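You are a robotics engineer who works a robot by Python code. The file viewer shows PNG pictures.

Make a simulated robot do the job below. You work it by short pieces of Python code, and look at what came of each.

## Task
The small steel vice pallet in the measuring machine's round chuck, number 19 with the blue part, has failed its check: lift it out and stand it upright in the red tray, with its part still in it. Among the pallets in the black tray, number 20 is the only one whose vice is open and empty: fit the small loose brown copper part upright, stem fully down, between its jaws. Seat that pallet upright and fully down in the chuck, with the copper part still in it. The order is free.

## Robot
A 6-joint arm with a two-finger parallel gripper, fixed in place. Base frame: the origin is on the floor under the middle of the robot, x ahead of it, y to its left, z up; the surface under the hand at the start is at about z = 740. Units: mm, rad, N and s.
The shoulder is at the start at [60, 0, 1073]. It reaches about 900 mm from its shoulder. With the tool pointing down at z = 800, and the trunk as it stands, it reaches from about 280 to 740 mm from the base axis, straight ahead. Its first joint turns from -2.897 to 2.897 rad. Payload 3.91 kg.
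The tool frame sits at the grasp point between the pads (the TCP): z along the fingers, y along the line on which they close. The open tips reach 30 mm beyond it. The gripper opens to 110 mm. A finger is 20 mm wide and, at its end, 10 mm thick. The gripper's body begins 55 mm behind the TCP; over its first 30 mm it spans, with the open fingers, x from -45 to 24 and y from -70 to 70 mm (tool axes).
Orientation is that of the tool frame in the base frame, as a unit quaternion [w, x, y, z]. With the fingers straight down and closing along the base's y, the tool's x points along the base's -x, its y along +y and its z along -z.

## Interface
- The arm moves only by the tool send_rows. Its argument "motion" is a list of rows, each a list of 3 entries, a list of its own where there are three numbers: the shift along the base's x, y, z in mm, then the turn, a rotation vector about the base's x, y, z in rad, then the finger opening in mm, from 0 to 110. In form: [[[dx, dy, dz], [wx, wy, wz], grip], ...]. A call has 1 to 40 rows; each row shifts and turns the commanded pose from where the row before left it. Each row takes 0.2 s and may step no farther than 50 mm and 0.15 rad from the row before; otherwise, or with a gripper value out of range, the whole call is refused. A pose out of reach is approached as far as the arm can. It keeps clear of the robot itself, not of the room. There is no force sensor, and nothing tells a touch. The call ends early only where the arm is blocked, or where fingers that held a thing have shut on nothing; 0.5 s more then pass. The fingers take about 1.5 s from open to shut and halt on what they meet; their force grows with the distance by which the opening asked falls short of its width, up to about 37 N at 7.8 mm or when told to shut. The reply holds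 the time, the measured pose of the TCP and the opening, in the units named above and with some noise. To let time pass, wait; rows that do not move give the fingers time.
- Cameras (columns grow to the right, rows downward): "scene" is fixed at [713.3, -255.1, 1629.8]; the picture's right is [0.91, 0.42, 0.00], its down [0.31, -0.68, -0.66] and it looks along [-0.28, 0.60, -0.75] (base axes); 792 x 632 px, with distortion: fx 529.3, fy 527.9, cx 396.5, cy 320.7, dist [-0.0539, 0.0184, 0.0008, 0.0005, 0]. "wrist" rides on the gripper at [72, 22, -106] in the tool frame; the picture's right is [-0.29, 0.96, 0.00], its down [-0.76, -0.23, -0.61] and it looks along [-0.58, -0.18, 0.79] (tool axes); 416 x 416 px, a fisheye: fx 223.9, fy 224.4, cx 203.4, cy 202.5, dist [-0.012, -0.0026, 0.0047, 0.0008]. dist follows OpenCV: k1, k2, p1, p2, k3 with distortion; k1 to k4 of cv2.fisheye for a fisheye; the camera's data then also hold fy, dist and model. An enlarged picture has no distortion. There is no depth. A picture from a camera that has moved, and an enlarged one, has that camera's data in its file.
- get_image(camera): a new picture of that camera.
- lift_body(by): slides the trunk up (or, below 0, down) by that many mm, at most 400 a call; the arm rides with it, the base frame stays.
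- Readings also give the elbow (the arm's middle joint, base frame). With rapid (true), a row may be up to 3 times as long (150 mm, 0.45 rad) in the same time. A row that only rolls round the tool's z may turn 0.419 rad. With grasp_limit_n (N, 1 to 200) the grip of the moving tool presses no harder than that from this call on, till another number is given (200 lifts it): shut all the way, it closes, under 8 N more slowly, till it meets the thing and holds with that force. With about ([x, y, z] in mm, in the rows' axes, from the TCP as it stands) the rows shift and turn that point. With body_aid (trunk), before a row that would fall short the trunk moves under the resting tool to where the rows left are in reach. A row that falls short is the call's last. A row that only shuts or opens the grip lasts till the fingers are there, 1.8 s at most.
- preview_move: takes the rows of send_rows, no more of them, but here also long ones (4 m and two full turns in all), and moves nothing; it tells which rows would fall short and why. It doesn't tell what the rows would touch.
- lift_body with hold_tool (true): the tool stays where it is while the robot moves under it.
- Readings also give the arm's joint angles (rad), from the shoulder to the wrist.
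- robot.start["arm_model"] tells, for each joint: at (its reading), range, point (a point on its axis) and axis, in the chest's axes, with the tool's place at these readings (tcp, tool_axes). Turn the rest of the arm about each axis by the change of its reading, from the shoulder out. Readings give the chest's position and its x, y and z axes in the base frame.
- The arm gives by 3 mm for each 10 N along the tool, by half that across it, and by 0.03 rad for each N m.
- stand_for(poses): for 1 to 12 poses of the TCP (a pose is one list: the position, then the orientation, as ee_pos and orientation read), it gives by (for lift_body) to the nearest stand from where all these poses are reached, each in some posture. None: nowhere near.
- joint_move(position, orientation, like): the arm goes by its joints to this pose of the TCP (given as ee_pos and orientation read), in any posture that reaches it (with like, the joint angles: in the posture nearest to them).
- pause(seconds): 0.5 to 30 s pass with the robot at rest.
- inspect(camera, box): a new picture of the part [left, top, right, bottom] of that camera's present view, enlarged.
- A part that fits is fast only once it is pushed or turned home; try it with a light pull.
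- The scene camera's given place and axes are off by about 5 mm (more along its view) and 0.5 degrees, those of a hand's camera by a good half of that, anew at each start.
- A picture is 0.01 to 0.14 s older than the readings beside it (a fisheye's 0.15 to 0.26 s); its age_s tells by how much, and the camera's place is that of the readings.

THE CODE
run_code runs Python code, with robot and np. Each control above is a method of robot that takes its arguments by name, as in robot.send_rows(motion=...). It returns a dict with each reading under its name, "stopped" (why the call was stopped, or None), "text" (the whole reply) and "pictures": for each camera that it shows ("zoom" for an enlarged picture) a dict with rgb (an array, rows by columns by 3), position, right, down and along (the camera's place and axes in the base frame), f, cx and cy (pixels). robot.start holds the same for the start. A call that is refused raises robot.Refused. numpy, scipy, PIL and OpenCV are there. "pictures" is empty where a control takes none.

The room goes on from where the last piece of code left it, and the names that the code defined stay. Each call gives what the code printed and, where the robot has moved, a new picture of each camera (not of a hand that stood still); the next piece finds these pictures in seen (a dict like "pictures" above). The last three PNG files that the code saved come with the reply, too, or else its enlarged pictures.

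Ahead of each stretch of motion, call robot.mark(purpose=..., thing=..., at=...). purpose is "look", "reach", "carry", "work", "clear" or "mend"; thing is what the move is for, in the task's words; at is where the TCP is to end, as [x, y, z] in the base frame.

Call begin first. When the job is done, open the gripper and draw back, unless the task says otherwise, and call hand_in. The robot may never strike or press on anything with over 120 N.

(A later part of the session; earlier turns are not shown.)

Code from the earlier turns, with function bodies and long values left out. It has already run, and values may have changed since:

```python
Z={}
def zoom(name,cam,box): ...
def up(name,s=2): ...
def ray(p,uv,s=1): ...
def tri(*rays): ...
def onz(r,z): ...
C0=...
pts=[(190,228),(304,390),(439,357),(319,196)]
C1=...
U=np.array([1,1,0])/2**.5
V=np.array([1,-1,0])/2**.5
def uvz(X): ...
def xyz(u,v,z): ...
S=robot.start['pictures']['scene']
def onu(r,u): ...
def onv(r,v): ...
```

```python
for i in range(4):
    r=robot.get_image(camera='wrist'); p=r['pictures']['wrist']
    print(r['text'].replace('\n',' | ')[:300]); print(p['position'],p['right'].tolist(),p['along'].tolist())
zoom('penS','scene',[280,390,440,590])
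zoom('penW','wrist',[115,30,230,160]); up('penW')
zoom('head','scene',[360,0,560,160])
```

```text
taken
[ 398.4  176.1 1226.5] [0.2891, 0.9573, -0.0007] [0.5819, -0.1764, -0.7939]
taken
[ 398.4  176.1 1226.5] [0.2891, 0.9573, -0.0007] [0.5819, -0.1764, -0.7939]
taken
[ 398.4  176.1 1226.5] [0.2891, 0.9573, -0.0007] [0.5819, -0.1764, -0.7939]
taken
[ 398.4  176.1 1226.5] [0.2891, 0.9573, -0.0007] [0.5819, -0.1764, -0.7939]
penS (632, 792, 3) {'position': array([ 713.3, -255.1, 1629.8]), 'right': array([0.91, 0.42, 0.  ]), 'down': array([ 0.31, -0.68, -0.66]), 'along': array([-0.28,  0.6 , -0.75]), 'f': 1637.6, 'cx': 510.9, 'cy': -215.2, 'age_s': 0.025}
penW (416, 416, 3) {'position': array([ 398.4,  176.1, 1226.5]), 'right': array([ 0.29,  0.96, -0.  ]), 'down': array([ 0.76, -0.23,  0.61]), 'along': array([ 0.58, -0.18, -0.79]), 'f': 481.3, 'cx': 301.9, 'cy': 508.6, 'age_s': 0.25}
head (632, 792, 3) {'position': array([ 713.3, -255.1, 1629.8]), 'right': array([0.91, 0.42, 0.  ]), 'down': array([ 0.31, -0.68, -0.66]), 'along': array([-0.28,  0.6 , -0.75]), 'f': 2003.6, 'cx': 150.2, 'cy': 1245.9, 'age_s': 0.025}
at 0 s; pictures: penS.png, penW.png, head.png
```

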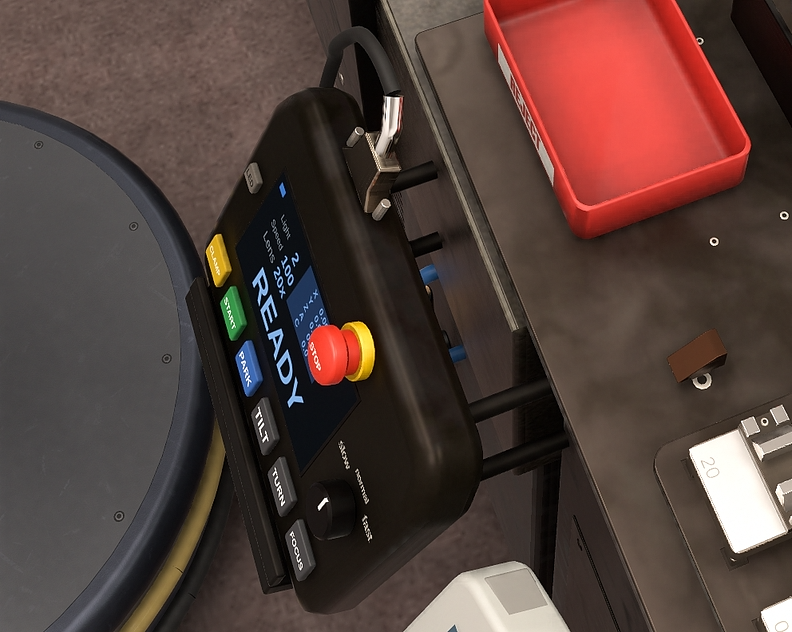

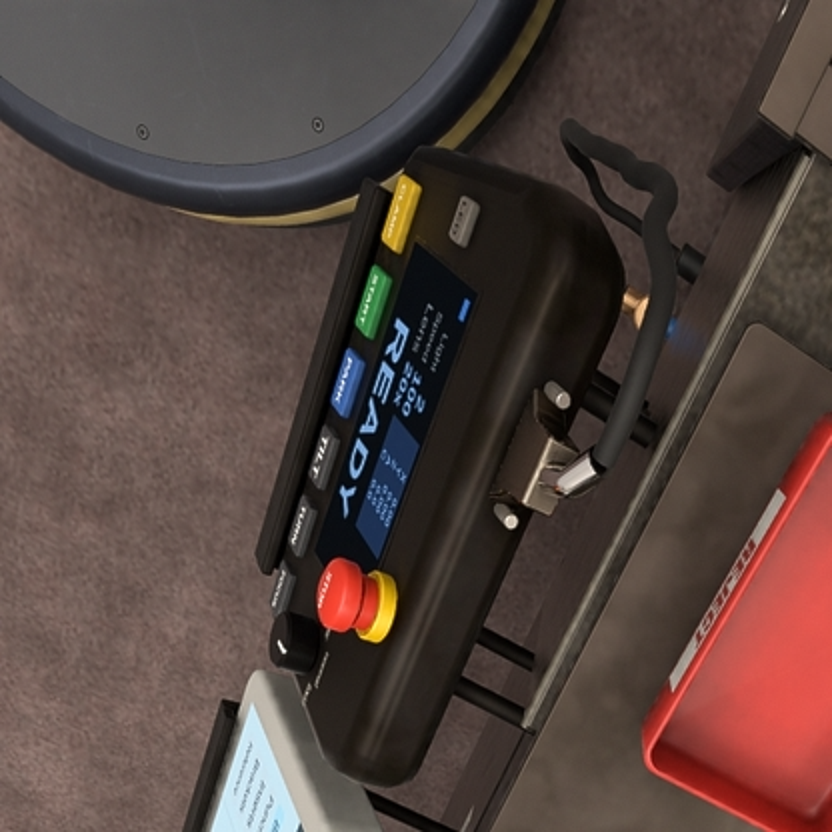

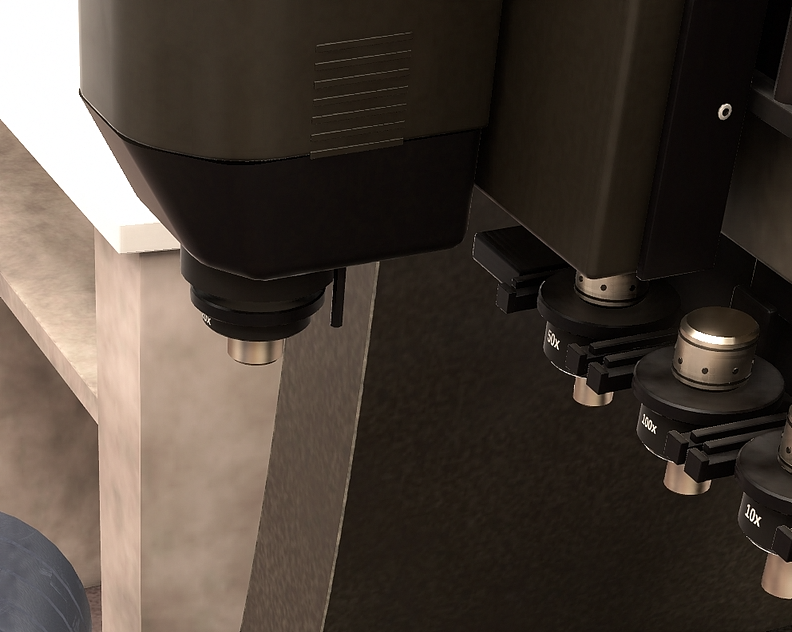

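```python
from scipy.spatial.transform import Rotation as Rot
from scipy.optimize import least_squares
C2={'estop':(('penS',(317,355),1),('penW',(326,593),2)),
'penPin1':(('penS',(359,131),1),('penW',(563,401),2)),
'penPin2':(('penS',(385.5,202.5),1),('penW',(511,522),2)),
'plug':(('penS',(394,96),1),('penW',(595,462),2)),
'blue':(('penS',(282.5,189.5),1),('penW',(465,309.5),2)),
'knob':(('penS',(323.5,503.5),1),('penW',(283,647.5),2)),
'bs1':(('penS',(167,358.5),1),('penW',(318,125),2)),
'bs2':(('penS',(119,516.5),1),('penW',(142.5,132),2)),
'tabc':(('penS',(416,36),1),('penW',(751,324),2)),
}
for k,v in C2.items():
    X,e=tri(*[ray(*a) for a in v]); print(k,uvz(X),e)
def q2R(q): return Rot.from_quat([q[1],q[2],q[3],q[0]]).as_matrix()
P0=np.array(robot.start['ee_pos']);R0=q2R(robot.start['orientation'])
print(robot.start['ee_pos'],robot.start['orientation'])
W=robot.start['pictures']['wrist']
camT=R0.T@(W['position']-P0); camR=R0.T@np.array([W['right'],W['down'],W['along']]).T
print(camT,camR.round(4).tolist())
for n,p,y in [('fL',(594,127),-55),('fL',(675,262),-55),('fR',(118,265),55),('fR',(130,424),55)]:
    o,d=ray(n,p,2);o=R0.T@(o-P0);d=R0.T@d
    print(n,o+d*(y-o[1])/d[1])
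for n,p in [('fL',(380,318)),('fL',(437,288)),('fL',(520,150)),('fL',(135,680)),('fR',(380,338)),('fR',(305,342)),('fR',(215,250)),('fR',(715,622))]:
    o,d=ray(n,p,2);o=R0.T@(o-P0);d=R0.T@d
    print(n,o+d*(10-o[0])/d[0])
```

```text
estop [349.32 315.07 766.64] [1.03, 1.03]
penPin1 [409.77 198.46 776.14] [0.37, 0.37]
penPin2 [410.18 247.52 776.13] [0.73, 0.73]
plug [429.78 206.48 815.83] [1.52, 1.52]
blue [359.68 193.34 728.7 ] [0.42, 0.42]
knob [331.33 371.01 710.03] [1.46, 1.46]
bs1 [250.47 175.28 529.12] [10.89, 10.89]
bs2 [175.03 237.06 487.65] [33.78, 33.78]
tabc [462.85 142.35 767.38] [0.57, 0.57]
[469.2, 153.9, 1118.3] [0.0, 0.0, 1.0, 0.0]
[  70.8   22.2 -108.2] [[-0.2891, -0.7602, -0.5819], [0.9573, -0.2291, -0.1764], [0.0007, -0.608, 0.7939]]
fL [  9.65 -55.    24.04]
fL [ -9.21 -55.    23.78]
fR [13.  55.  17.6]
fR [-5.61 55.   17.49]
fL [ 10.   -68.01  -4.51]
fL [ 10.   -63.08  -1.76]
fL [ 10.   -63.34  22.68]
fL [ 10.   -69.03 -45.06]
fR [10.   70.61 -4.6 ]
fR [10.   65.43 -1.98]
fR [10.   65.75 21.31]
fR [ 10.    71.   -47.03]
at 0 s; pictures: none, as the robot has not moved
```

```python
from scipy.spatial.transform import Slerp
def Rtool(tilt,yaw=45):
    # fingers lean 'tilt' degrees toward heading 'yaw'; camera on the robot's side
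    return (Rot.from_euler('z',yaw,degrees=True)*Rot.from_euler('y',-tilt,degrees=True)).as_matrix()@R0
def R2q(R):
    q=Rot.from_matrix(R).as_quat(); return [q[3],q[0],q[1],q[2]]
print(Rtool(30))
cmd={'p':P0.copy(),'R':R0.copy(),'g':110.}
def path_pts(pts,rad):
    pts=[np.array(p,float) for p in pts]; out=[pts[0]]
    for i in range(1,len(pts)-1):
        a,b,c=pts[i-1:i+2]
        r=rad[i-1] if hasattr(rad,'__len__') else rad
        r1=min(r,np.linalg.norm(b-a)*(0.5 if i>1 else .9)); r2=min(r,np.linalg.norm(c-b)*(0.5 if i<len(pts)-2 else .9))
        s=b+(a-b)/np.linalg.norm(a-b)*r1; e=b+(c-b)/np.linalg.norm(c-b)*r2
        for t in np.linspace(0,1,15): out.append((1-t)**2*s+2*t*(1-t)*b+t*t*e)
    out.append(pts[-1]); return np.array(out)
def plan(vias,R=None,g=None,step=35,rad=40,n=None,rspan=(0,1),gspan=(0,1),frm=None):
    c=frm or cmd
    R=c['R'] if R is None else R; g=c['g'] if g is None else g
    P=path_pts([c['p']]+list(vias),rad)
    L=np.r_[0,np.cumsum(np.linalg.norm(np.diff(P,axis=0),axis=1))]
    rv=Rot.from_matrix(R@c['R'].T).as_rotvec()
    if n is None: n=int(max(2,np.ceil(1.5*L[-1]/step),np.ceil(1.5*np.linalg.norm(rv)/(rspan[1]-rspan[0])/0.135)))
    t=np.linspace(0,1,n+1); s=3*t*t-2*t**3
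    X=np.array([np.interp(s*L[-1],L,P[:,k]) for k in range(3)]).T
    fr=np.clip((s-rspan[0])/(rspan[1]-rspan[0]),0,1); fg=np.clip((s-gspan[0])/(gspan[1]-gspan[0]),0,1)
    rows=[[ (X[i+1]-X[i]).tolist(), (rv*(fr[i+1]-fr[i])).tolist(), float(c['g']+(g-c['g'])*fg[i+1])] for i in range(n)]
    return rows,{'p':P[-1].copy(),'R':R.copy(),'g':g}
LOG=[]
def report(r):
    global last
    last=r; LOG.append((dict(cmd),r))
    p=np.array(r['ee_pos']);Rm=q2R(r['orientation'])
    print('stopped',r['stopped'],'| t',r['clock'],'| uvz',uvz(p),'cmd',uvz(cmd['p']),'| rot err mrad',uvz(Rot.from_matrix(Rm@cmd['R'].T).as_rotvec()*1000),'| open',r['opening'])
    print(r['text'])
def go(vias,R=None,g=None,kw={},**k):
    rows,c=plan(vias,R,g,**k)
    r=robot.send_rows(motion=rows,**kw); cmd.update(c); report(r); return r
rows,c=plan([xyz(640,-115,1010)],Rtool(30),74)
rows2,c2=plan([xyz(751,-115,938)],frm=c)
print(len(rows),len(rows2))
print(robot.preview_move(motion=rows+rows2)['text'])
poses=[list(xyz(751,-115,938))+R2q(Rtool(30)),list(xyz(751,-115,975))+R2q(Rtool(30)),list(xyz(548,240,803))+R2q(Rtool(30,35)),list(xyz(530,393,802))+R2q(Rtool(25)),list(xyz(516,471,828))+R2q(Rtool(30))]
print(robot.stand_for(poses=[[float(a) for a in p] for p in poses])['text'])
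```

```text
[[-0.61 -0.71  0.35]
 [-0.61  0.71  0.35]
 [-0.5   0.   -0.87]]
18 6
every row is in reach
by: 0.0
at 0 s; pictures: scene, wrist
```

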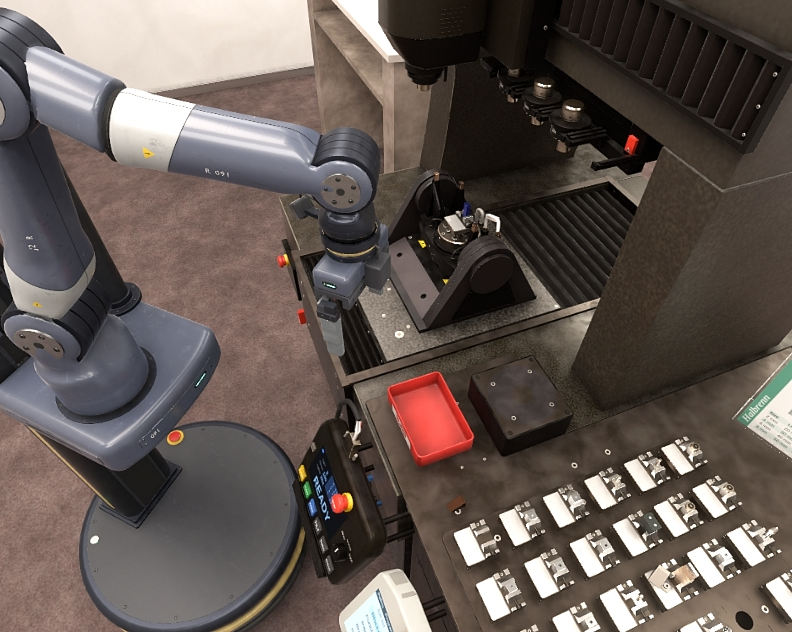

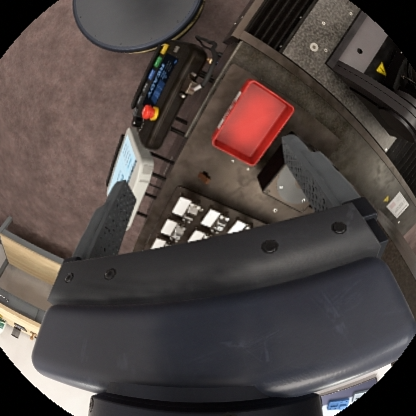

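```python
def zq(name,cam,box):
    Z[name]=robot.inspect(camera=cam,box=box)['pictures']['zoom']; return Z[name]
zq('w0_g','wrist',[295,10,345,60]); zq('w0_box','wrist',[262,165,322,225]); zq('w0_red2','wrist',[215,145,265,195]); zq('w0_ch','wrist',[366,60,416,110])
zq('s_g','scene',[365,270,445,345]); zq('s_box','scene',[465,350,585,445]); zq('s_tr2','scene',[490,470,622,575]); zq('s_ch3','scene',[400,205,480,275])
Z['w0']=W; Z['s0']=S
robot.mark(purpose='reach',thing='pallet 19 in the chuck',at=xyz(751,-115,938).tolist())
r=go([xyz(640,-115,1010)],Rtool(30),74)
```

```text
stopped None | t 4.6 | uvz [ 638.52 -114.83 1012.8 ] cmd [ 640. -115. 1010.] | rot err mrad [-2.14 -5.65 -0.37] | open 75.2
clock: 4.6
ee_pos: [370.3, 532.7, 1012.8]
orientation: [0.237, -0.37, 0.893, 0.097]
opening: 75.2
joint angles: [-1.091, 0.749, 0.0, 1.258, -0.25, 0.649, 0.466]
elbow: [166.7, 196.8, 1360.4]
joints allow a turn about the tool's z of: [2.443, -3.491]
trunk travel left (down, up): [-513.0, 77.0]
chest position: [0.2, 0.5, 1073.4]
chest axes: [[1.0, 0.0, -0.0003], [0.0, 1.0, -0.0015], [0.0003, 0.0015, 1.0]]
at 5 s; pictures: scene, wrist, 035_zoom.png, 036_zoom.png, 037_zoom.png
```

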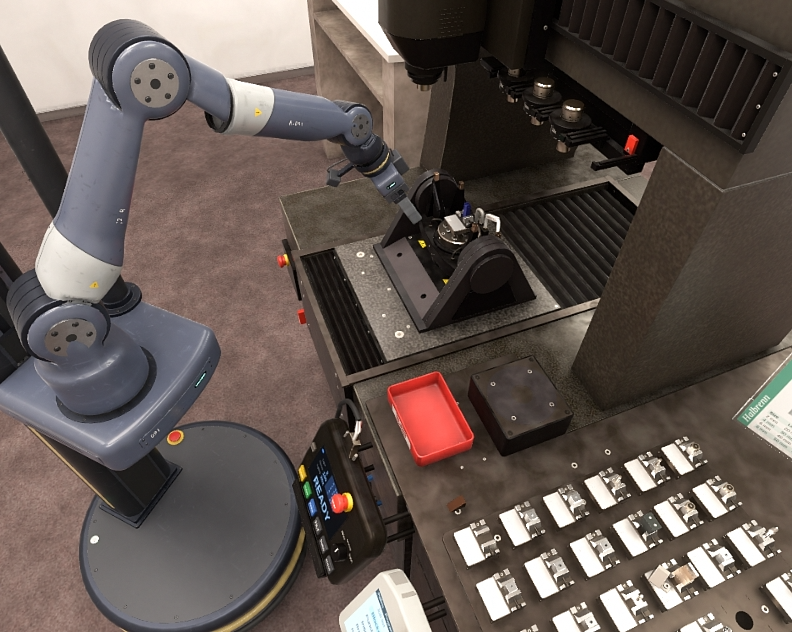

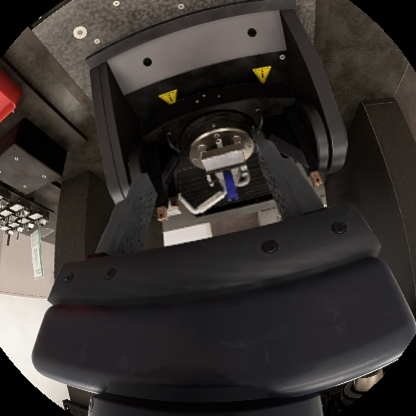

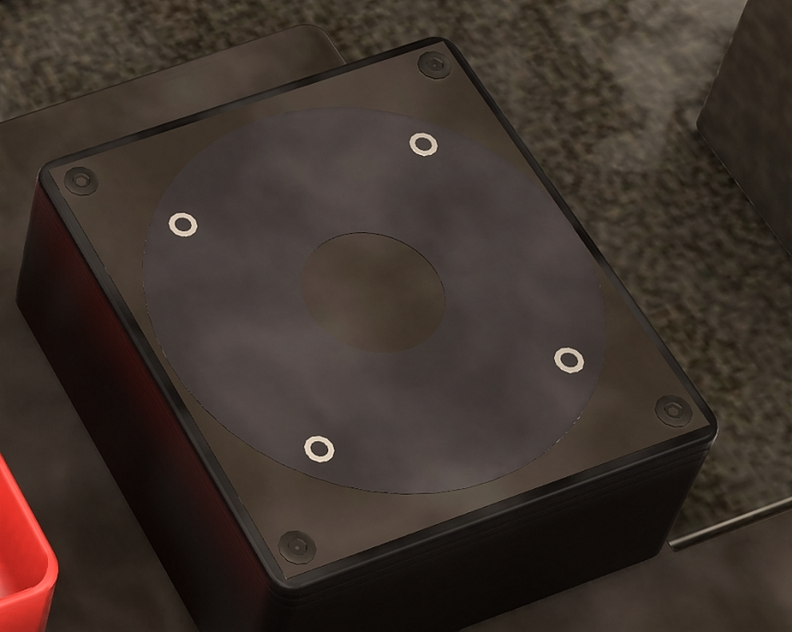

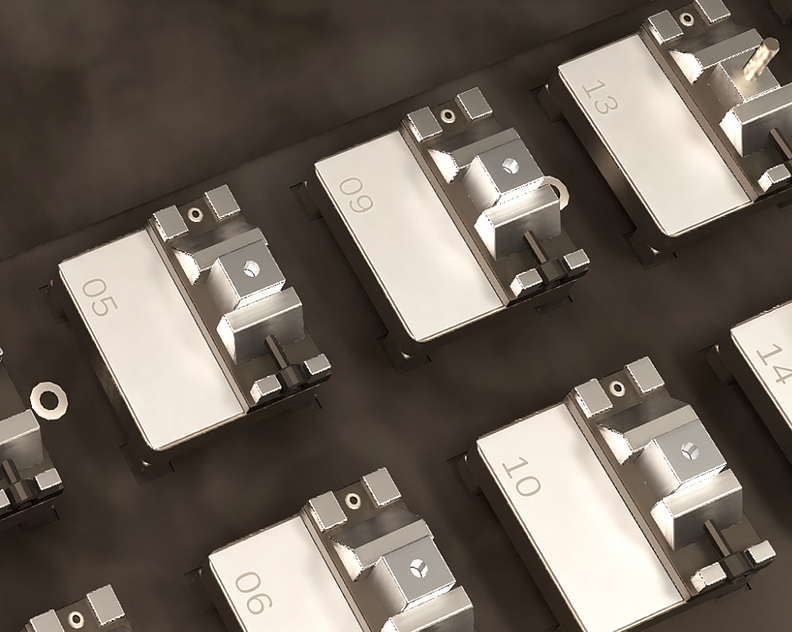

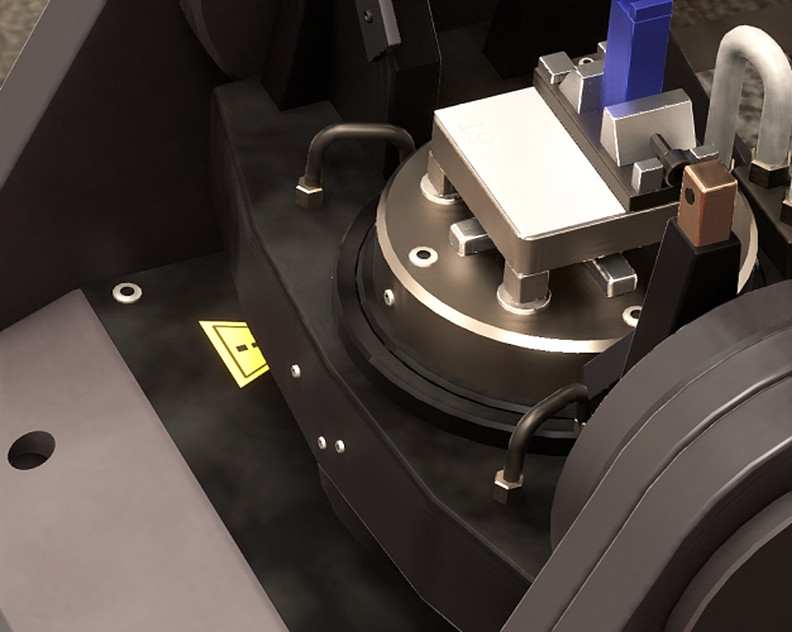

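```python
def camcheck():
    p=robot.get_image(camera='wrist')['pictures']['wrist']
    Rc=np.array([p['right'],p['down'],p['along']]).T
    Rt=Rc@camR.T; Pt=p['position']-Rt@camT
    print('tool from cam',uvz(Pt),'reading',uvz(last['ee_pos']),'cmd',uvz(cmd['p']),'rot err',uvz(Rot.from_matrix(Rt@cmd['R'].T).as_rotvec()*1000))
    return p
Z['w1']=camcheck()
print(seen['wrist']['position'],Z['w1']['position'])
zoom('w1_ch','wrist',[180,115,270,205]); up('w1_ch')
zoom('w1_base','wrist',[130,0,300,120]); up('w1_base')
zoom('s1_grip','scene',[340,140,460,250])
```

```text
tool from cam [ 638.7  -113.18 1010.44] reading [ 638.52 -114.83 1012.8 ] cmd [ 640. -115. 1010.] rot err [ 0.02 -5.82  0.96]
[ 274.6  465.9 1069.4] [ 274.6  465.9 1069.4]
w1_ch (416, 416, 3) {'position': array([ 274.6,  465.9, 1069.4]), 'right': array([-0.5 ,  0.85,  0.14]), 'down': array([0.42, 0.09, 0.9 ]), 'along': array([ 0.76,  0.51, -0.4 ]), 'f': 950.5, 'cx': 105.9, 'cy': 404.7, 'age_s': 0.233}
w1_base (416, 416, 3) {'position': array([ 274.6,  465.9, 1069.4]), 'right': array([-0.5 ,  0.85,  0.14]), 'down': array([0.42, 0.09, 0.9 ]), 'along': array([ 0.76,  0.51, -0.4 ]), 'f': 351.7, 'cx': 174.6, 'cy': 528.0, 'age_s': 0.233}
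s1_grip (632, 792, 3) {'position': array([ 713.3, -255.1, 1629.8]), 'right': array([0.91, 0.42, 0.  ]), 'down': array([ 0.31, -0.68, -0.66]), 'along': array([-0.28,  0.6 , -0.75]), 'f': 2998.7, 'cx': 376.2, 'cy': 1034.2, 'age_s': 0.042}
at 5 s; pictures: w1_ch.png, w1_base.png, s1_grip.png
```

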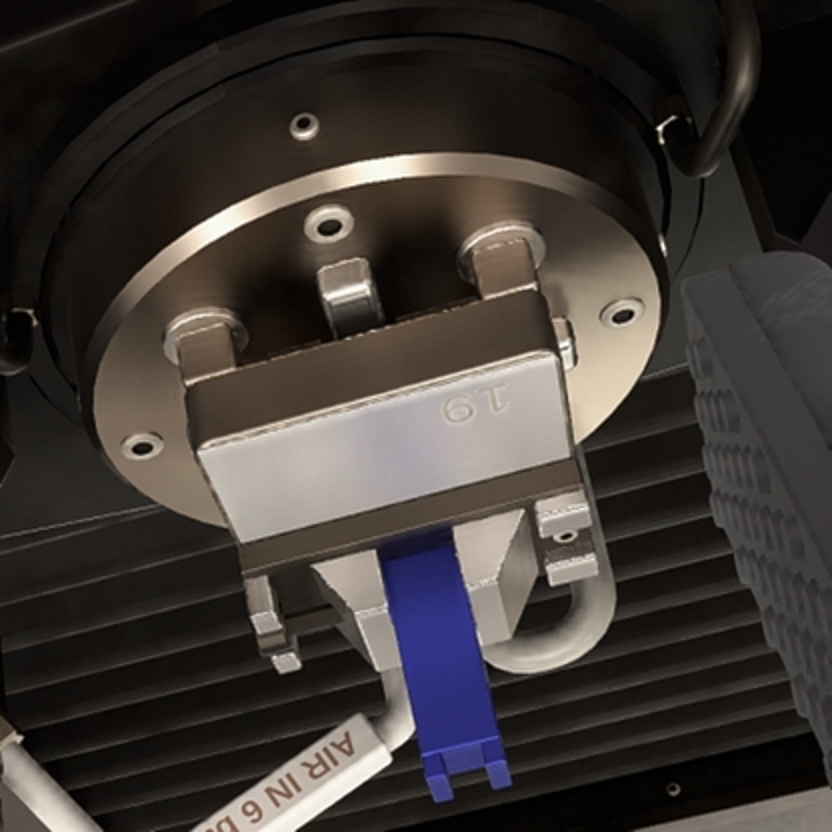

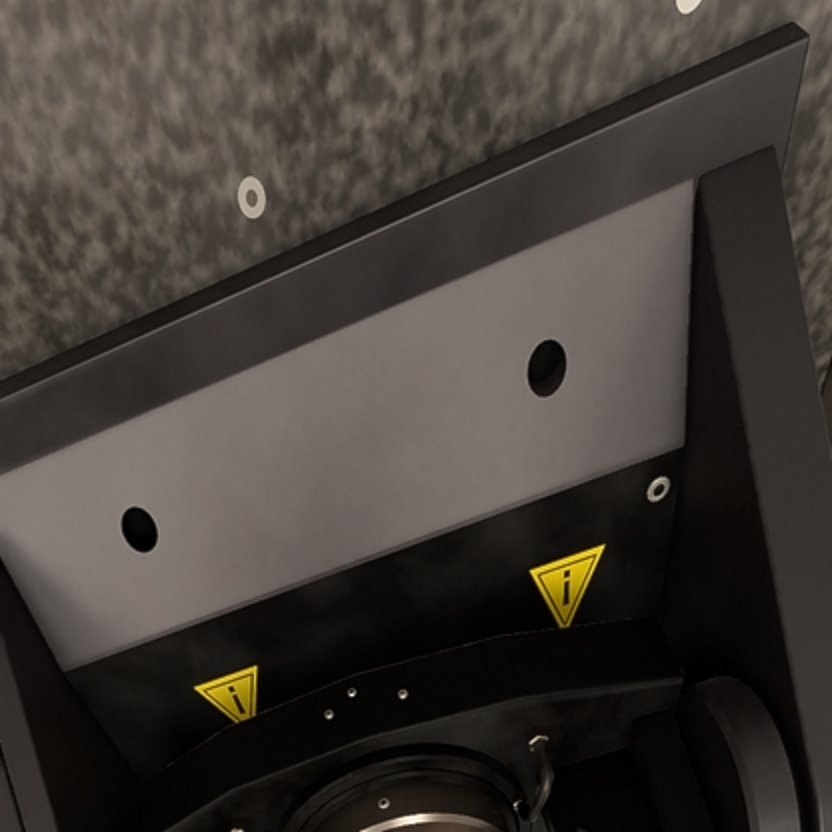

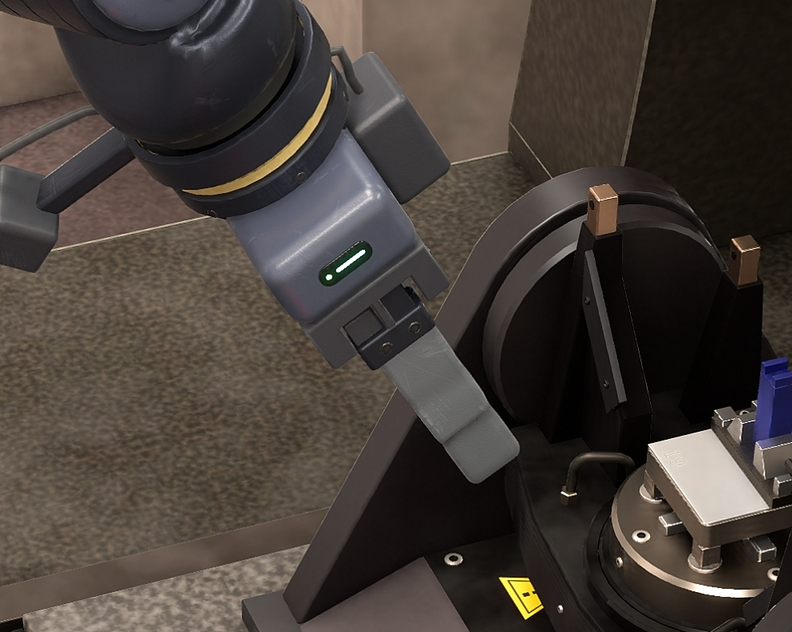

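```python
zoom('w1_g','wrist',[65,0,135,60]); up('w1_g')
zoom('s1_g','scene',[345,240,445,345])
zoom('w1_head','wrist',[320,345,400,416]); up('w1_head')
```

```text
w1_g (416, 416, 3) {'position': array([ 274.6,  465.9, 1069.4]), 'right': array([-0.5 ,  0.85,  0.14]), 'down': array([0.42, 0.09, 0.9 ]), 'along': array([ 0.76,  0.51, -0.4 ]), 'f': 483.7, 'cx': 568.1, 'cy': 789.5, 'age_s': 0.233}
s1_g (632, 792, 3) {'position': array([ 713.3, -255.1, 1629.8]), 'right': array([0.91, 0.42, 0.  ]), 'down': array([ 0.31, -0.68, -0.66]), 'along': array([-0.28,  0.6 , -0.75]), 'f': 3174.9, 'cx': 405.1, 'cy': 486.1, 'age_s': 0.042}
w1_head (416, 416, 3) {'position': array([ 274.6,  465.9, 1069.4]), 'right': array([-0.5 ,  0.85,  0.14]), 'down': array([0.42, 0.09, 0.9 ]), 'along': array([ 0.76,  0.51, -0.4 ]), 'f': 286.0, 'cx': -197.5, 'cy': -197.5, 'age_s': 0.233}
at 5 s; pictures: w1_g.png, s1_g.png, w1_head.png
```

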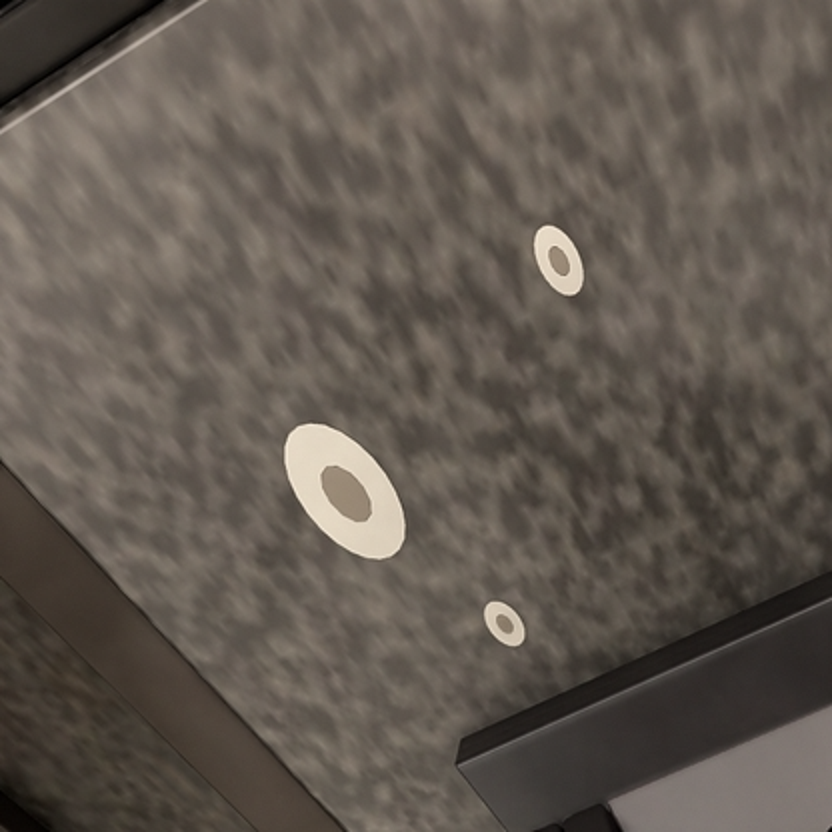

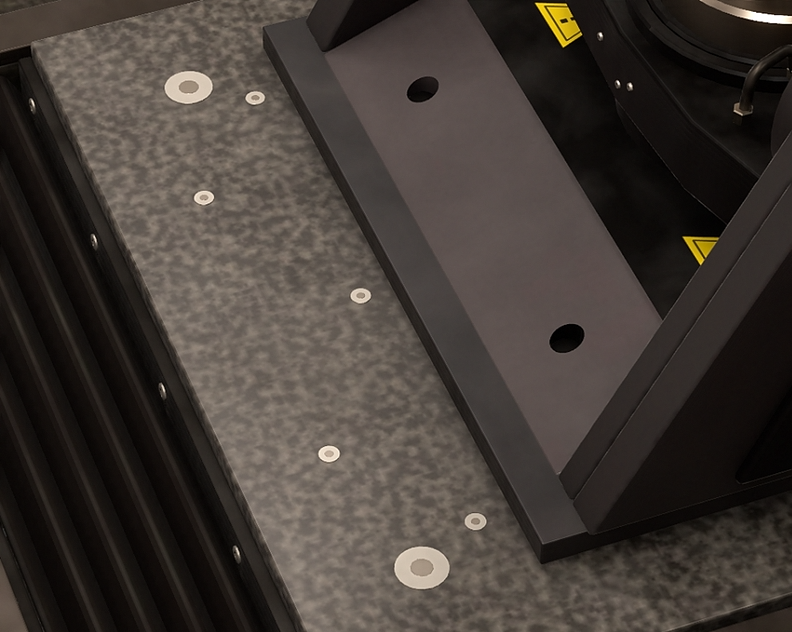

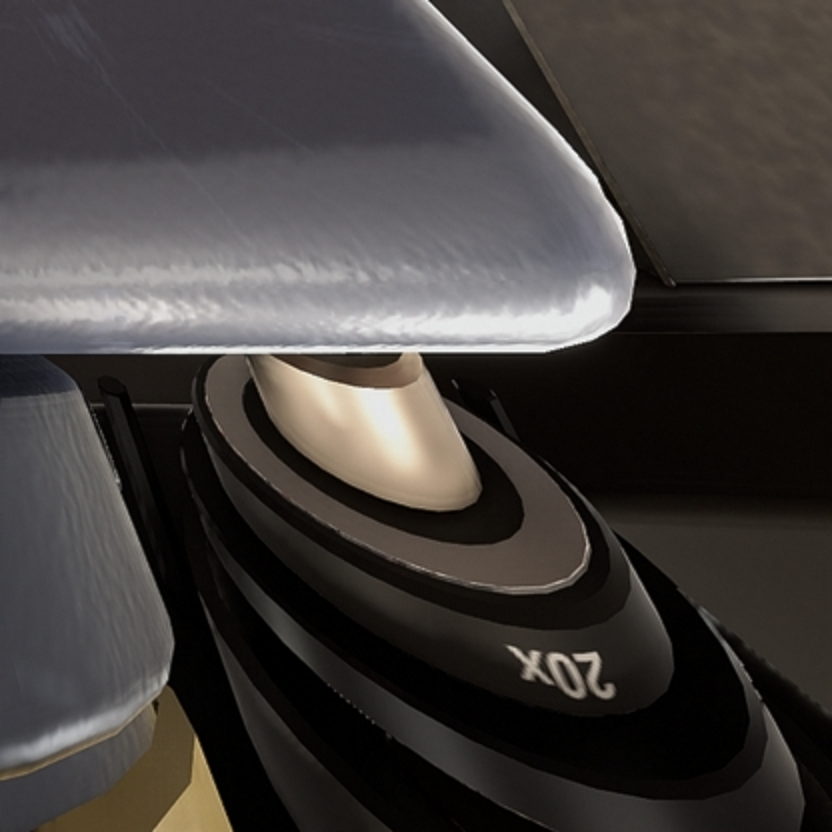

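```python
OBS=[]   # (point, picture, uv, scale, sigma_px)
def ob(pt,pic,uv,s=1,sig=1.0): OBS.append((pt,pic,uv,s,sig))
for k,v in C0.items():
    if k.startswith('red'): continue
    for a in v: ob(k,*a,sig=0.7 if k[0]=='w' or k=='screw' else 2)
for k,v in C1.items():
    if k in('postR','postRb','pl2'): continue
    for a in v: ob(k,*a,sig=1)
for k in ('penPin1','penPin2','blue','knob'):
    for a in C2[k]: ob(k,*a,sig=1.5)
ob('bx1','s_box',(319,449));ob('bx1','fR',(98,569),2);ob('bx2','s_box',(569,360));ob('bx2','fR',(248,645),2)
ob('wC','tray',(294,220));ob('wC','fR',(62,705),2)
for k,uv in dict(gBig=(421.7,567.3),gS=(475.5,521.3),g2=(329,453.7),g3=(360.5,295.7),holeL=(423,89.5),holeR=(566.7,338),f1=(600,36),f2=(618,84),f3=(630,86.5)).items(): ob(k,'s1_g',uv)
for k,uv in dict(gBig=(346.5,493.5),gS=(505,624),g2=(559,261)).items(): ob(k,'w1_g',uv,2,1.5)
for k,uv in dict(g3=(251.5,197.5),holeL=(547,368),holeR=(139.5,529),bsL=(658,489),f1=(403,694),f2=(352,692.5),f3=(329,714.5)).items(): ob(k,'w1_base',uv,2)
for k,uv in dict(f1=(680,334),f2=(608,390),f3=(600,411)).items(): ob(k,'wr_tr',uv,2,1.5)
ob('bsL','s_ch3',(127,292.5))
for k,uv in dict(chS1=(329,226),chS2=(141.5,447),chSide=(304,125),q1=(554,353),q2=(201,449),q3=(240,544),q4=(570,455),qscrew=(565.5,537),chS3=(622.5,316)).items(): ob(k,'w1_ch',uv,2,1.5 if k[0]=='c' else 3)
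for k,uv in dict(q1=(190,228),q2=(304,390),q3=(439,357),q4=(319,196),qscrew=(387,161)).items(): ob(k,'chuck2',uv,1,2)
def vkey(p): return tuple(np.round(p['position'],1))
SK=vkey(S)
def Rc_of(p):
    M=np.array([p['right'],p['down'],p['along']]).T; u,_,vt=np.linalg.svd(M); return u@vt
CAL={'s':np.zeros(6),'w':np.zeros(6),'v':{}}
def pose_of(p,cal=None):
    cal=cal or CAL
    Rc=Rc_of(p); o=np.array(p['position'],float); k=vkey(p)
    c=cal['s'] if k==SK else cal['w']
    o=o+Rc@c[:3]; Rc=Rc@Rot.from_rotvec(c[3:]/1000).as_matrix()
    if k in cal['v']:
        c=cal['v'][k]; o=o+c[:3]; Rc=Rot.from_rotvec(c[3:]/1000).as_matrix()@Rc
    return o,Rc
def cray(p,uv,s=1):
    if isinstance(p,str): p=Z[p]
    o,d=ray(p,uv,s); o2,R2=pose_of(p); M=np.array([p['right'],p['down'],p['along']]).T
    d=R2@np.linalg.solve(M,d); return o2,d/np.linalg.norm(d)
def proj(p,X,s=1):
    if isinstance(p,str): p=Z[p]
    o,Rc=pose_of(p); c=(np.asarray(X)-o)@Rc
    return (np.stack([c[...,0]/c[...,2]*p['f']+p['cx'],c[...,1]/c[...,2]*p['f']+p['cy']],-1)+.5)*s-.5
LEVEL=[['gBig','gS','g2','g3','g4'],['wA','wB','wC'],['bx1','bx2'],['chS1','chS2'],['holeL','holeR']]
PT={}
def BA(sp=0.7,sr=1.5,verbose=True):
    from collections import defaultdict
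    by=defaultdict(list)
    for o in OBS: by[o[0]].append(o)
    names=[k for k in by if len({vkey(Z[o[1]]) for o in by[k]})>1]
    obs=[o for k in names for o in by[k]]
    views=list(dict.fromkeys(vkey(Z[o[1]]) for o in obs if vkey(Z[o[1]])!=SK))
    rep={vkey(Z[o[1]]):Z[o[1]] for o in obs}; allv=[SK]+views
    vi=np.array([allv.index(vkey(Z[o[1]])) for o in obs]); pi=np.array([names.index(o[0]) for o in obs])
    xy=np.array([[((o[2][0]+.5)/o[3]-.5-Z[o[1]]['cx'])/Z[o[1]]['f'],((o[2][1]+.5)/o[3]-.5-Z[o[1]]['cy'])/Z[o[1]]['f']] for o in obs])
    wt=np.array([Z[o[1]]['f']*o[3]/o[4] for o in obs])
    X0=np.array([tri(*[cray(*o[1:4]) for o in by[k]])[0] for k in names]); nv=len(views)
    def unpack(x): return {'s':x[:6],'w':x[6:12],'v':{k:x[12+6*i:18+6*i] for i,k in enumerate(views)}},x[12+6*nv:].reshape(-1,3)
    def res(x):
        cal,X=unpack(x); ps=[pose_of(rep[k],cal) for k in allv]
        O=np.array([p[0] for p in ps]);Rs=np.array([p[1] for p in ps])
        c=np.einsum('ni,nij->nj',X[pi]-O[vi],Rs[vi]); e=((c[:,:2]/c[:,2:]-xy)*wt[:,None]).ravel()
        lv=[]
        for g in LEVEL:
            z=np.array([X[names.index(k),2] for k in g if k in names]); lv+=list((z-z.mean())/0.15)
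        return np.r_[e,lv,x[:6]/[4,4,7,6,6,6],x[6:12]/[2.5,2.5,4,4,4,4],(x[12:12+6*nv].reshape(-1,6)/([sp]*3+[sr]*3)).ravel()]
    sol=least_squares(res,np.r_[CAL['s'],CAL['w'],np.concatenate([CAL['v'].get(k,np.zeros(6)) for k in views]),X0.ravel()],loss='soft_l1',f_scale=2)
    cal,X=unpack(sol.x); CAL.update(cal); PT.update(dict(zip(names,X)))
    e=sol.fun[:2*len(obs)].reshape(-1,2)
    print('rms',np.sqrt((e**2).mean()),'scene',cal['s'],'wrist',cal['w'])
    for k in views: print(' view',np.array(k),cal['v'][k])
    for o,ee in zip(obs,e):
        if np.linalg.norm(ee)>2: print(' outlier',o[:2],ee)
BA()
for k in PT: print(k,uvz(PT[k]))
print('lens',[ (uvz(a[0]),a[1]) for a in [tri(cray('head',(256,355)),cray('w1_head',(335,345),2))]])
```

```text
rms 0.2896677039661616 scene [-0.26 -0.1  -1.21 -5.86  1.97  6.08] wrist [-1.19 -0.43  2.03 -0.67  2.8  -2.04]
 view [ 398.4  176.1 1226.5] [-0.12 -0.03 -0.02 -0.05  0.02  0.65]
 view [ 274.6  465.9 1069.4] [ 0.13  0.04  0.01  0.26  0.06 -0.09]
wA [578.24 333.59 757.75]
wB [622.98 333.47 757.75]
wBig [569.69 474.74 790.69]
screw [543.59 452.09 816.04]
pl1 [504.97 449.28 809.23]
pl2 [504.67 500.42 810.08]
pl3 [531.04 500.77 810.1 ]
pl4 [531.16 449.17 810.01]
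cu1 [522.79 389.95 769.62]
cu2 [522.67 404.04 769.47]
cu3 [549.6  389.57 784.83]
cu4 [549.61 403.91 785.24]
cu5 [543.97 389.66 784.81]
cu6 [544.07 403.94 785.11]
jawA1 [533.59 468.64 826.03]
jawA2 [554.11 468.54 825.71]
jawB1 [533.76 483.74 825.45]
jawB2 [554.42 483.86 825.42]
jawB3 [533.63 488.57 825.95]
jawB4 [554.12 488.6  825.69]
holeL [ 667.6  -207.25  780.15]
holeR [667.95 -59.57 780.13]
gBig [584.48   7.67 758.48]
gS [610.54  -5.55 758.47]
g2 [572.25 -55.26 758.47]
g3 [ 611.48 -127.8   758.48]
g4 [944.87  56.77 758.47]
chS1 [ 736.46 -122.17  892.  ]
chS2 [774.9  -83.4  891.96]
chSide [ 727.84 -122.2   881.46]
postRhole [756.61 -36.   968.87]
penPin1 [409.35 200.25 768.64]
penPin2 [409.67 249.77 769.09]
blue [358.72 195.19 721.28]
knob [329.99 374.23 703.65]
bx1 [683.52 308.59 823.89]
bx2 [760.81 308.3  823.88]
wC [766.81 402.46 757.76]
f1 [ 711.6  -138.04  850.23]
f2 [ 711.63 -120.15  841.27]
f3 [ 711.82 -110.18  848.21]
bsL [ 709.51 -244.28  793.56]
q1 [ 749.38 -147.87  912.98]
q2 [749.46 -97.09 912.85]
q3 [776.33 -96.3  913.25]
q4 [ 776.15 -148.01  912.95]
qscrew [ 788.19 -144.97  919.81]
lens [(array([ 720.09, -219.81, 1176.39]), [2.11, 2.11])]
at 5 s; pictures: none, as the robot has not moved
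```

```python
camT=np.array([71.8,21.7,-106.])
def toolpose(p):
    if isinstance(p,str): p=Z[p]
    Rc=Rc_of(p); o=np.array(p['position'],float); k=vkey(p)
    if k in CAL['v']:
        c=CAL['v'][k]; o=o+c[:3]; Rc=Rot.from_rotvec(c[3:]/1000).as_matrix()@Rc
    Rt=Rc@camR.T; return o-Rt@camT,Rt
def tray_(n,uv,s,w=None):
    Pt,Rt=toolpose(w or n); o,d=cray(n,uv,s); return Rt.T@(o-Pt),Rt.T@d
def onax(r,i,val): o,d=r; return o+d*(val-o[i])/d[i]
for n,p,y in [('fL',(594,127),-55),('fL',(675,262),-55),('fR',(118,265),55),('fR',(130,424),55),('w1_ch',(683,285),37.3),('w1_ch',(712,510),37.3)]:
    print(n,onax(tray_(n,p,2),1,y))
print('scene0',onax(tray_('fS',(478,520),1,'w0'),1,-55))
print('scene1',onax(tray_('s1_grip',(519,447),1,'w1'),1,-37.3),onax(tray_('s1_grip',(476,483),1,'w1'),1,-45))
print('tool now',uvz(toolpose('w1')[0]))
# pallet body edges
for nm,uv in dict(topL=(196,440),botL=(187,385),topR=(555,345),botR=(541,291),footL1=(178,332),footL2=(228,321),footR1=(473,251),footR2=(528,238),mt=(375,394),mb=(365,335)).items():
    print(nm,uvz(onu(cray('w1_ch',uv,2),749.2)),uvz(onu(cray('w1_ch',uv,2),751)))
for nm,uv in dict(lugT=(420,447),lugT2=(451,440),lugB=(420,468),lugB2=(450,458)).items():
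    print(nm,uvz(onz(cray('chuck2',uv),891.5)),uvz(onv(cray('chuck2',uv),-92)))
print('blue top',[uvz(tri(cray('chuck2',(424,58)),cray('w1_ch',(510,772),2))[0])])
zoom('w1_fL','wrist',[115,155,185,225]); up('w1_fL')
zoom('w1_fR','wrist',[240,115,340,215]); up('w1_fR')
```

```text
fL [ 11.04 -55.    25.39]
fL [ -7.5  -55.    25.23]
fR [10.68 55.   27.7 ]
fR [-8.68 55.   27.32]
w1_ch [11.46 37.3  25.44]
w1_ch [-9.07 37.3  28.63]
scene0 [ -8.5 -55.   29.9]
scene1 [ -8.92 -37.3   34.27] [  9.8  -45.    28.75]
tool now [ 638.61 -113.61 1012.86]
topL [749.2  -96.71 911.5 ] [751.   -96.41 910.24]
botL [749.2  -96.74 901.9 ] [751.   -96.44 900.57]
topR [ 749.2  -148.28  911.94] [ 751.   -148.4   910.68]
botR [ 749.2  -148.33  902.61] [ 751.   -148.44  901.28]
footL1 [749.2  -96.72 892.38] [751.   -96.42 890.97]
footL2 [ 749.2  -104.27  892.92] [ 751.   -104.03  891.52]
footR1 [ 749.2  -140.63  892.8 ] [ 751.   -140.68  891.39]
footR2 [ 749.2  -148.47  893.23] [ 751.   -148.59  891.83]
mt [ 749.2  -122.82  911.94] [ 751.   -122.73  910.69]
mb [ 749.2  -123.2   901.81] [ 751.   -123.11  900.47]
lugT [775.21 -97.34 891.5 ] [772.13 -92.   896.54]
lugT2 [781.5 -97.1 891.5] [778.51 -92.   896.32]
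lugB [772.58 -91.86 891.5 ] [772.66 -92.   891.37]
lugB2 [779.05 -92.47 891.5 ] [778.78 -92.   891.94]
blue top [array([ 784.26, -128.29,  956.86])]
w1_fL (416, 416, 3) {'position': array([ 274.6,  465.9, 1069.4]), 'right': array([-0.5 ,  0.85,  0.14]), 'down': array([0.42, 0.09, 0.9 ]), 'along': array([ 0.76,  0.51, -0.4 ]), 'f': 1216.1, 'cx': 516.4, 'cy': 281.5, 'age_s': 0.233}
w1_fR (416, 416, 3) {'position': array([ 274.6,  465.9, 1069.4]), 'right': array([-0.5 ,  0.85,  0.14]), 'down': array([0.42, 0.09, 0.9 ]), 'along': array([ 0.76,  0.51, -0.4 ]), 'f': 708.2, 'cx': -117.0, 'cy': 355.3, 'age_s': 0.233}
at 5 s; pictures: w1_fL.png, w1_fR.png
```

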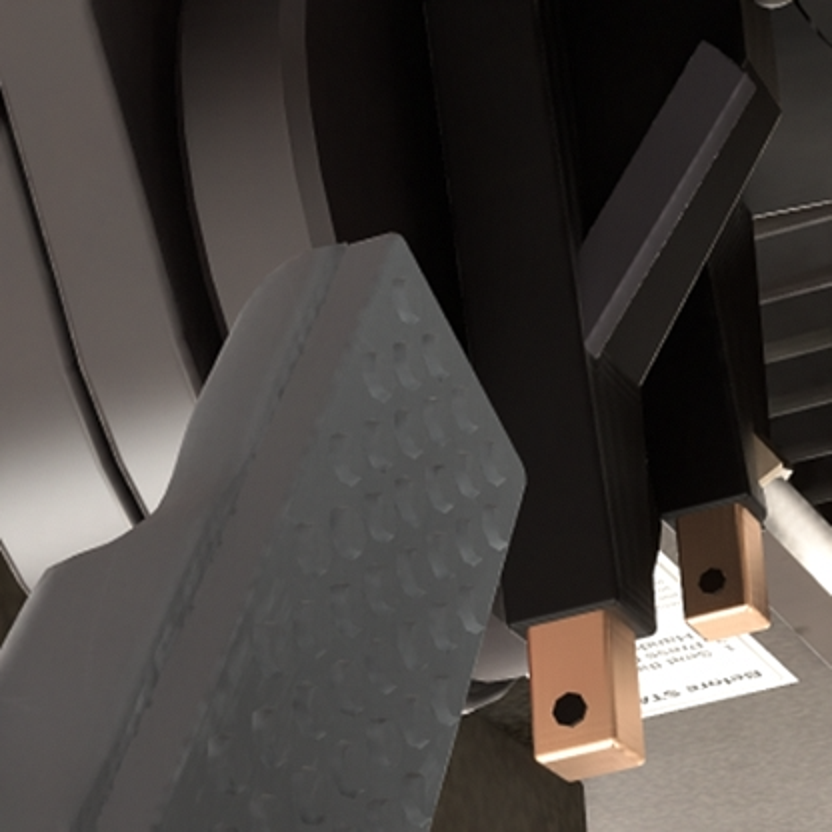

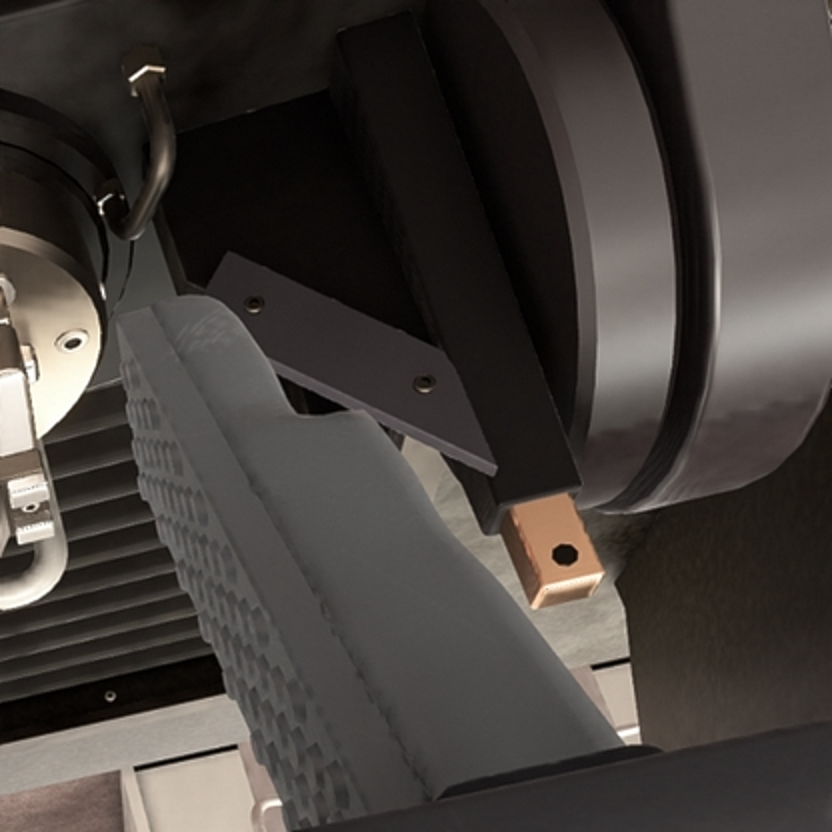

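```python
def T(*a):
    X,e=tri(*[cray(*b) for b in a]); return uvz(X),e
print(T(('w1_fR',(254,304),2),('s1_grip',(606,384))))
print(T(('w1_fR',(425,383),2),('s1_grip',(587,301))))
print('postL hole',T(('w1_fR',(565,554),2),('s1_grip',(594.5,206.5))))
print('postR hole',T(('w1_fL',(569,709),2),('chuck2',(520,335))))
print('postR top',T(('w1_fL',(571,780),2),('chuck2',(511,302))))
print('postRb hole',T(('w1_fL',(712,580),2),('chuck',(532,346))))
for uv in [(228,252),(205,293),(497,470)]: print('L plate',uvz(onu(cray('w1_fR',uv,2),752)))
for uv in [(705,42),(780,112),(595,358),(640,385)]: print('R plate',uvz(onu(cray('w1_fL',uv,2),752)),uvz(onu(cray('w1_fL',uv,2),760)))
for n,p,y in [('w1_fL',(400,234),-37.3),('w1_fL',(526,480),-37.3)]:
    print(n,onax(tray_(n,p,2),1,y))
```

```text
(array([ 750.67, -190.68,  911.53]), [0.1, 0.1])
(array([ 750.69, -212.55,  936.14]), [0.04, 0.04])
postL hole (array([ 757.33, -224.91,  969.96]), [0.24, 0.24])
postR hole (array([756.57, -35.93, 969.02]), [0.03, 0.03])
postR top (array([754.25, -36.14, 977.41]), [0.72, 0.72])
postRb hole (array([813.85, -33.94, 930.97]), [0.22, 0.22])
L plate [ 752.   -189.73  897.85]
L plate [ 752.   -183.54  905.33]
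L plate [ 752.   -218.35  954.93]
R plate [752.   -60.88 891.51] [760.   -58.31 885.28]
R plate [752.   -68.97 903.99] [760.   -66.69 898.21]
R plate [752.   -43.98 929.7 ] [760.   -40.81 924.82]
R plate [752.   -49.05 934.57] [760.   -46.06 929.86]
w1_fL [ 11.76 -37.3   24.42]
w1_fL [ -7.02 -37.3   24.1 ]
at 5 s; pictures: none, as the robot has not moved
```

```python
off=np.array([-1.4,0.8,2.9])
robot.mark(purpose='reach',thing='pallet 19 in the chuck',at=xyz(763,-122.4,927).tolist())
r=go([xyz(*(np.array([735,-122.4,976])-off)),xyz(*(np.array([759,-122.4,934])-off))],g=66,step=28,gspan=(0,.6))
Z['w2']=camcheck()
zoom('w2_ch','wrist',[135,95,285,245]); up('w2_ch')
zoom('s2','scene',[400,150,510,250])
```

```text
stopped None | t 6.5 | uvz [ 760.63 -121.83  932.  ] cmd [ 760.4 -123.2  931.1] | rot err mrad [ 2.17 -5.96  0.79] | open 66.8
clock: 6.5
ee_pos: [451.7, 624.0, 932.0]
orientation: [0.236, -0.37, 0.893, 0.099]
opening: 66.8
joint angles: [-1.045, 1.171, 0.0, 0.707, -0.183, 0.763, 0.36]
elbow: [221.7, 279.0, 1241.7]
joints allow a turn about the tool's z of: [2.618, -3.316]
trunk travel left (down, up): [-513.0, 77.0]
chest position: [0.6, 0.9, 1073.4]
chest axes: [[1.0, 0.0, -0.0006], [0.0, 1.0, -0.002], [0.0006, 0.002, 1.0]]
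tool from cam [ 759.37 -121.59  932.59] reading [ 760.63 -121.83  932.  ] cmd [ 760.4 -123.2  931.1] rot err [ 1.4  -3.41  0.2 ]
w2_ch (416, 416, 3) {'position': array([354.4, 556.9, 988.9]), 'right': array([-0.5 ,  0.85,  0.14]), 'down': array([0.42, 0.09, 0.91]), 'along': array([ 0.76,  0.51, -0.4 ]), 'f': 544.9, 'cx': 187.8, 'cy': 302.9, 'age_s': 0.25}
s2 (632, 792, 3) {'position': array([ 713.3, -255.1, 1629.8]), 'right': array([0.91, 0.42, 0.  ]), 'down': array([ 0.31, -0.68, -0.66]), 'along': array([-0.28,  0.6 , -0.75]), 'f': 3291.5, 'cx': 29.4, 'cy': 1073.5, 'age_s': 0.026}
at 7 s; pictures: scene, wrist, w2_ch.png, s2.png
```

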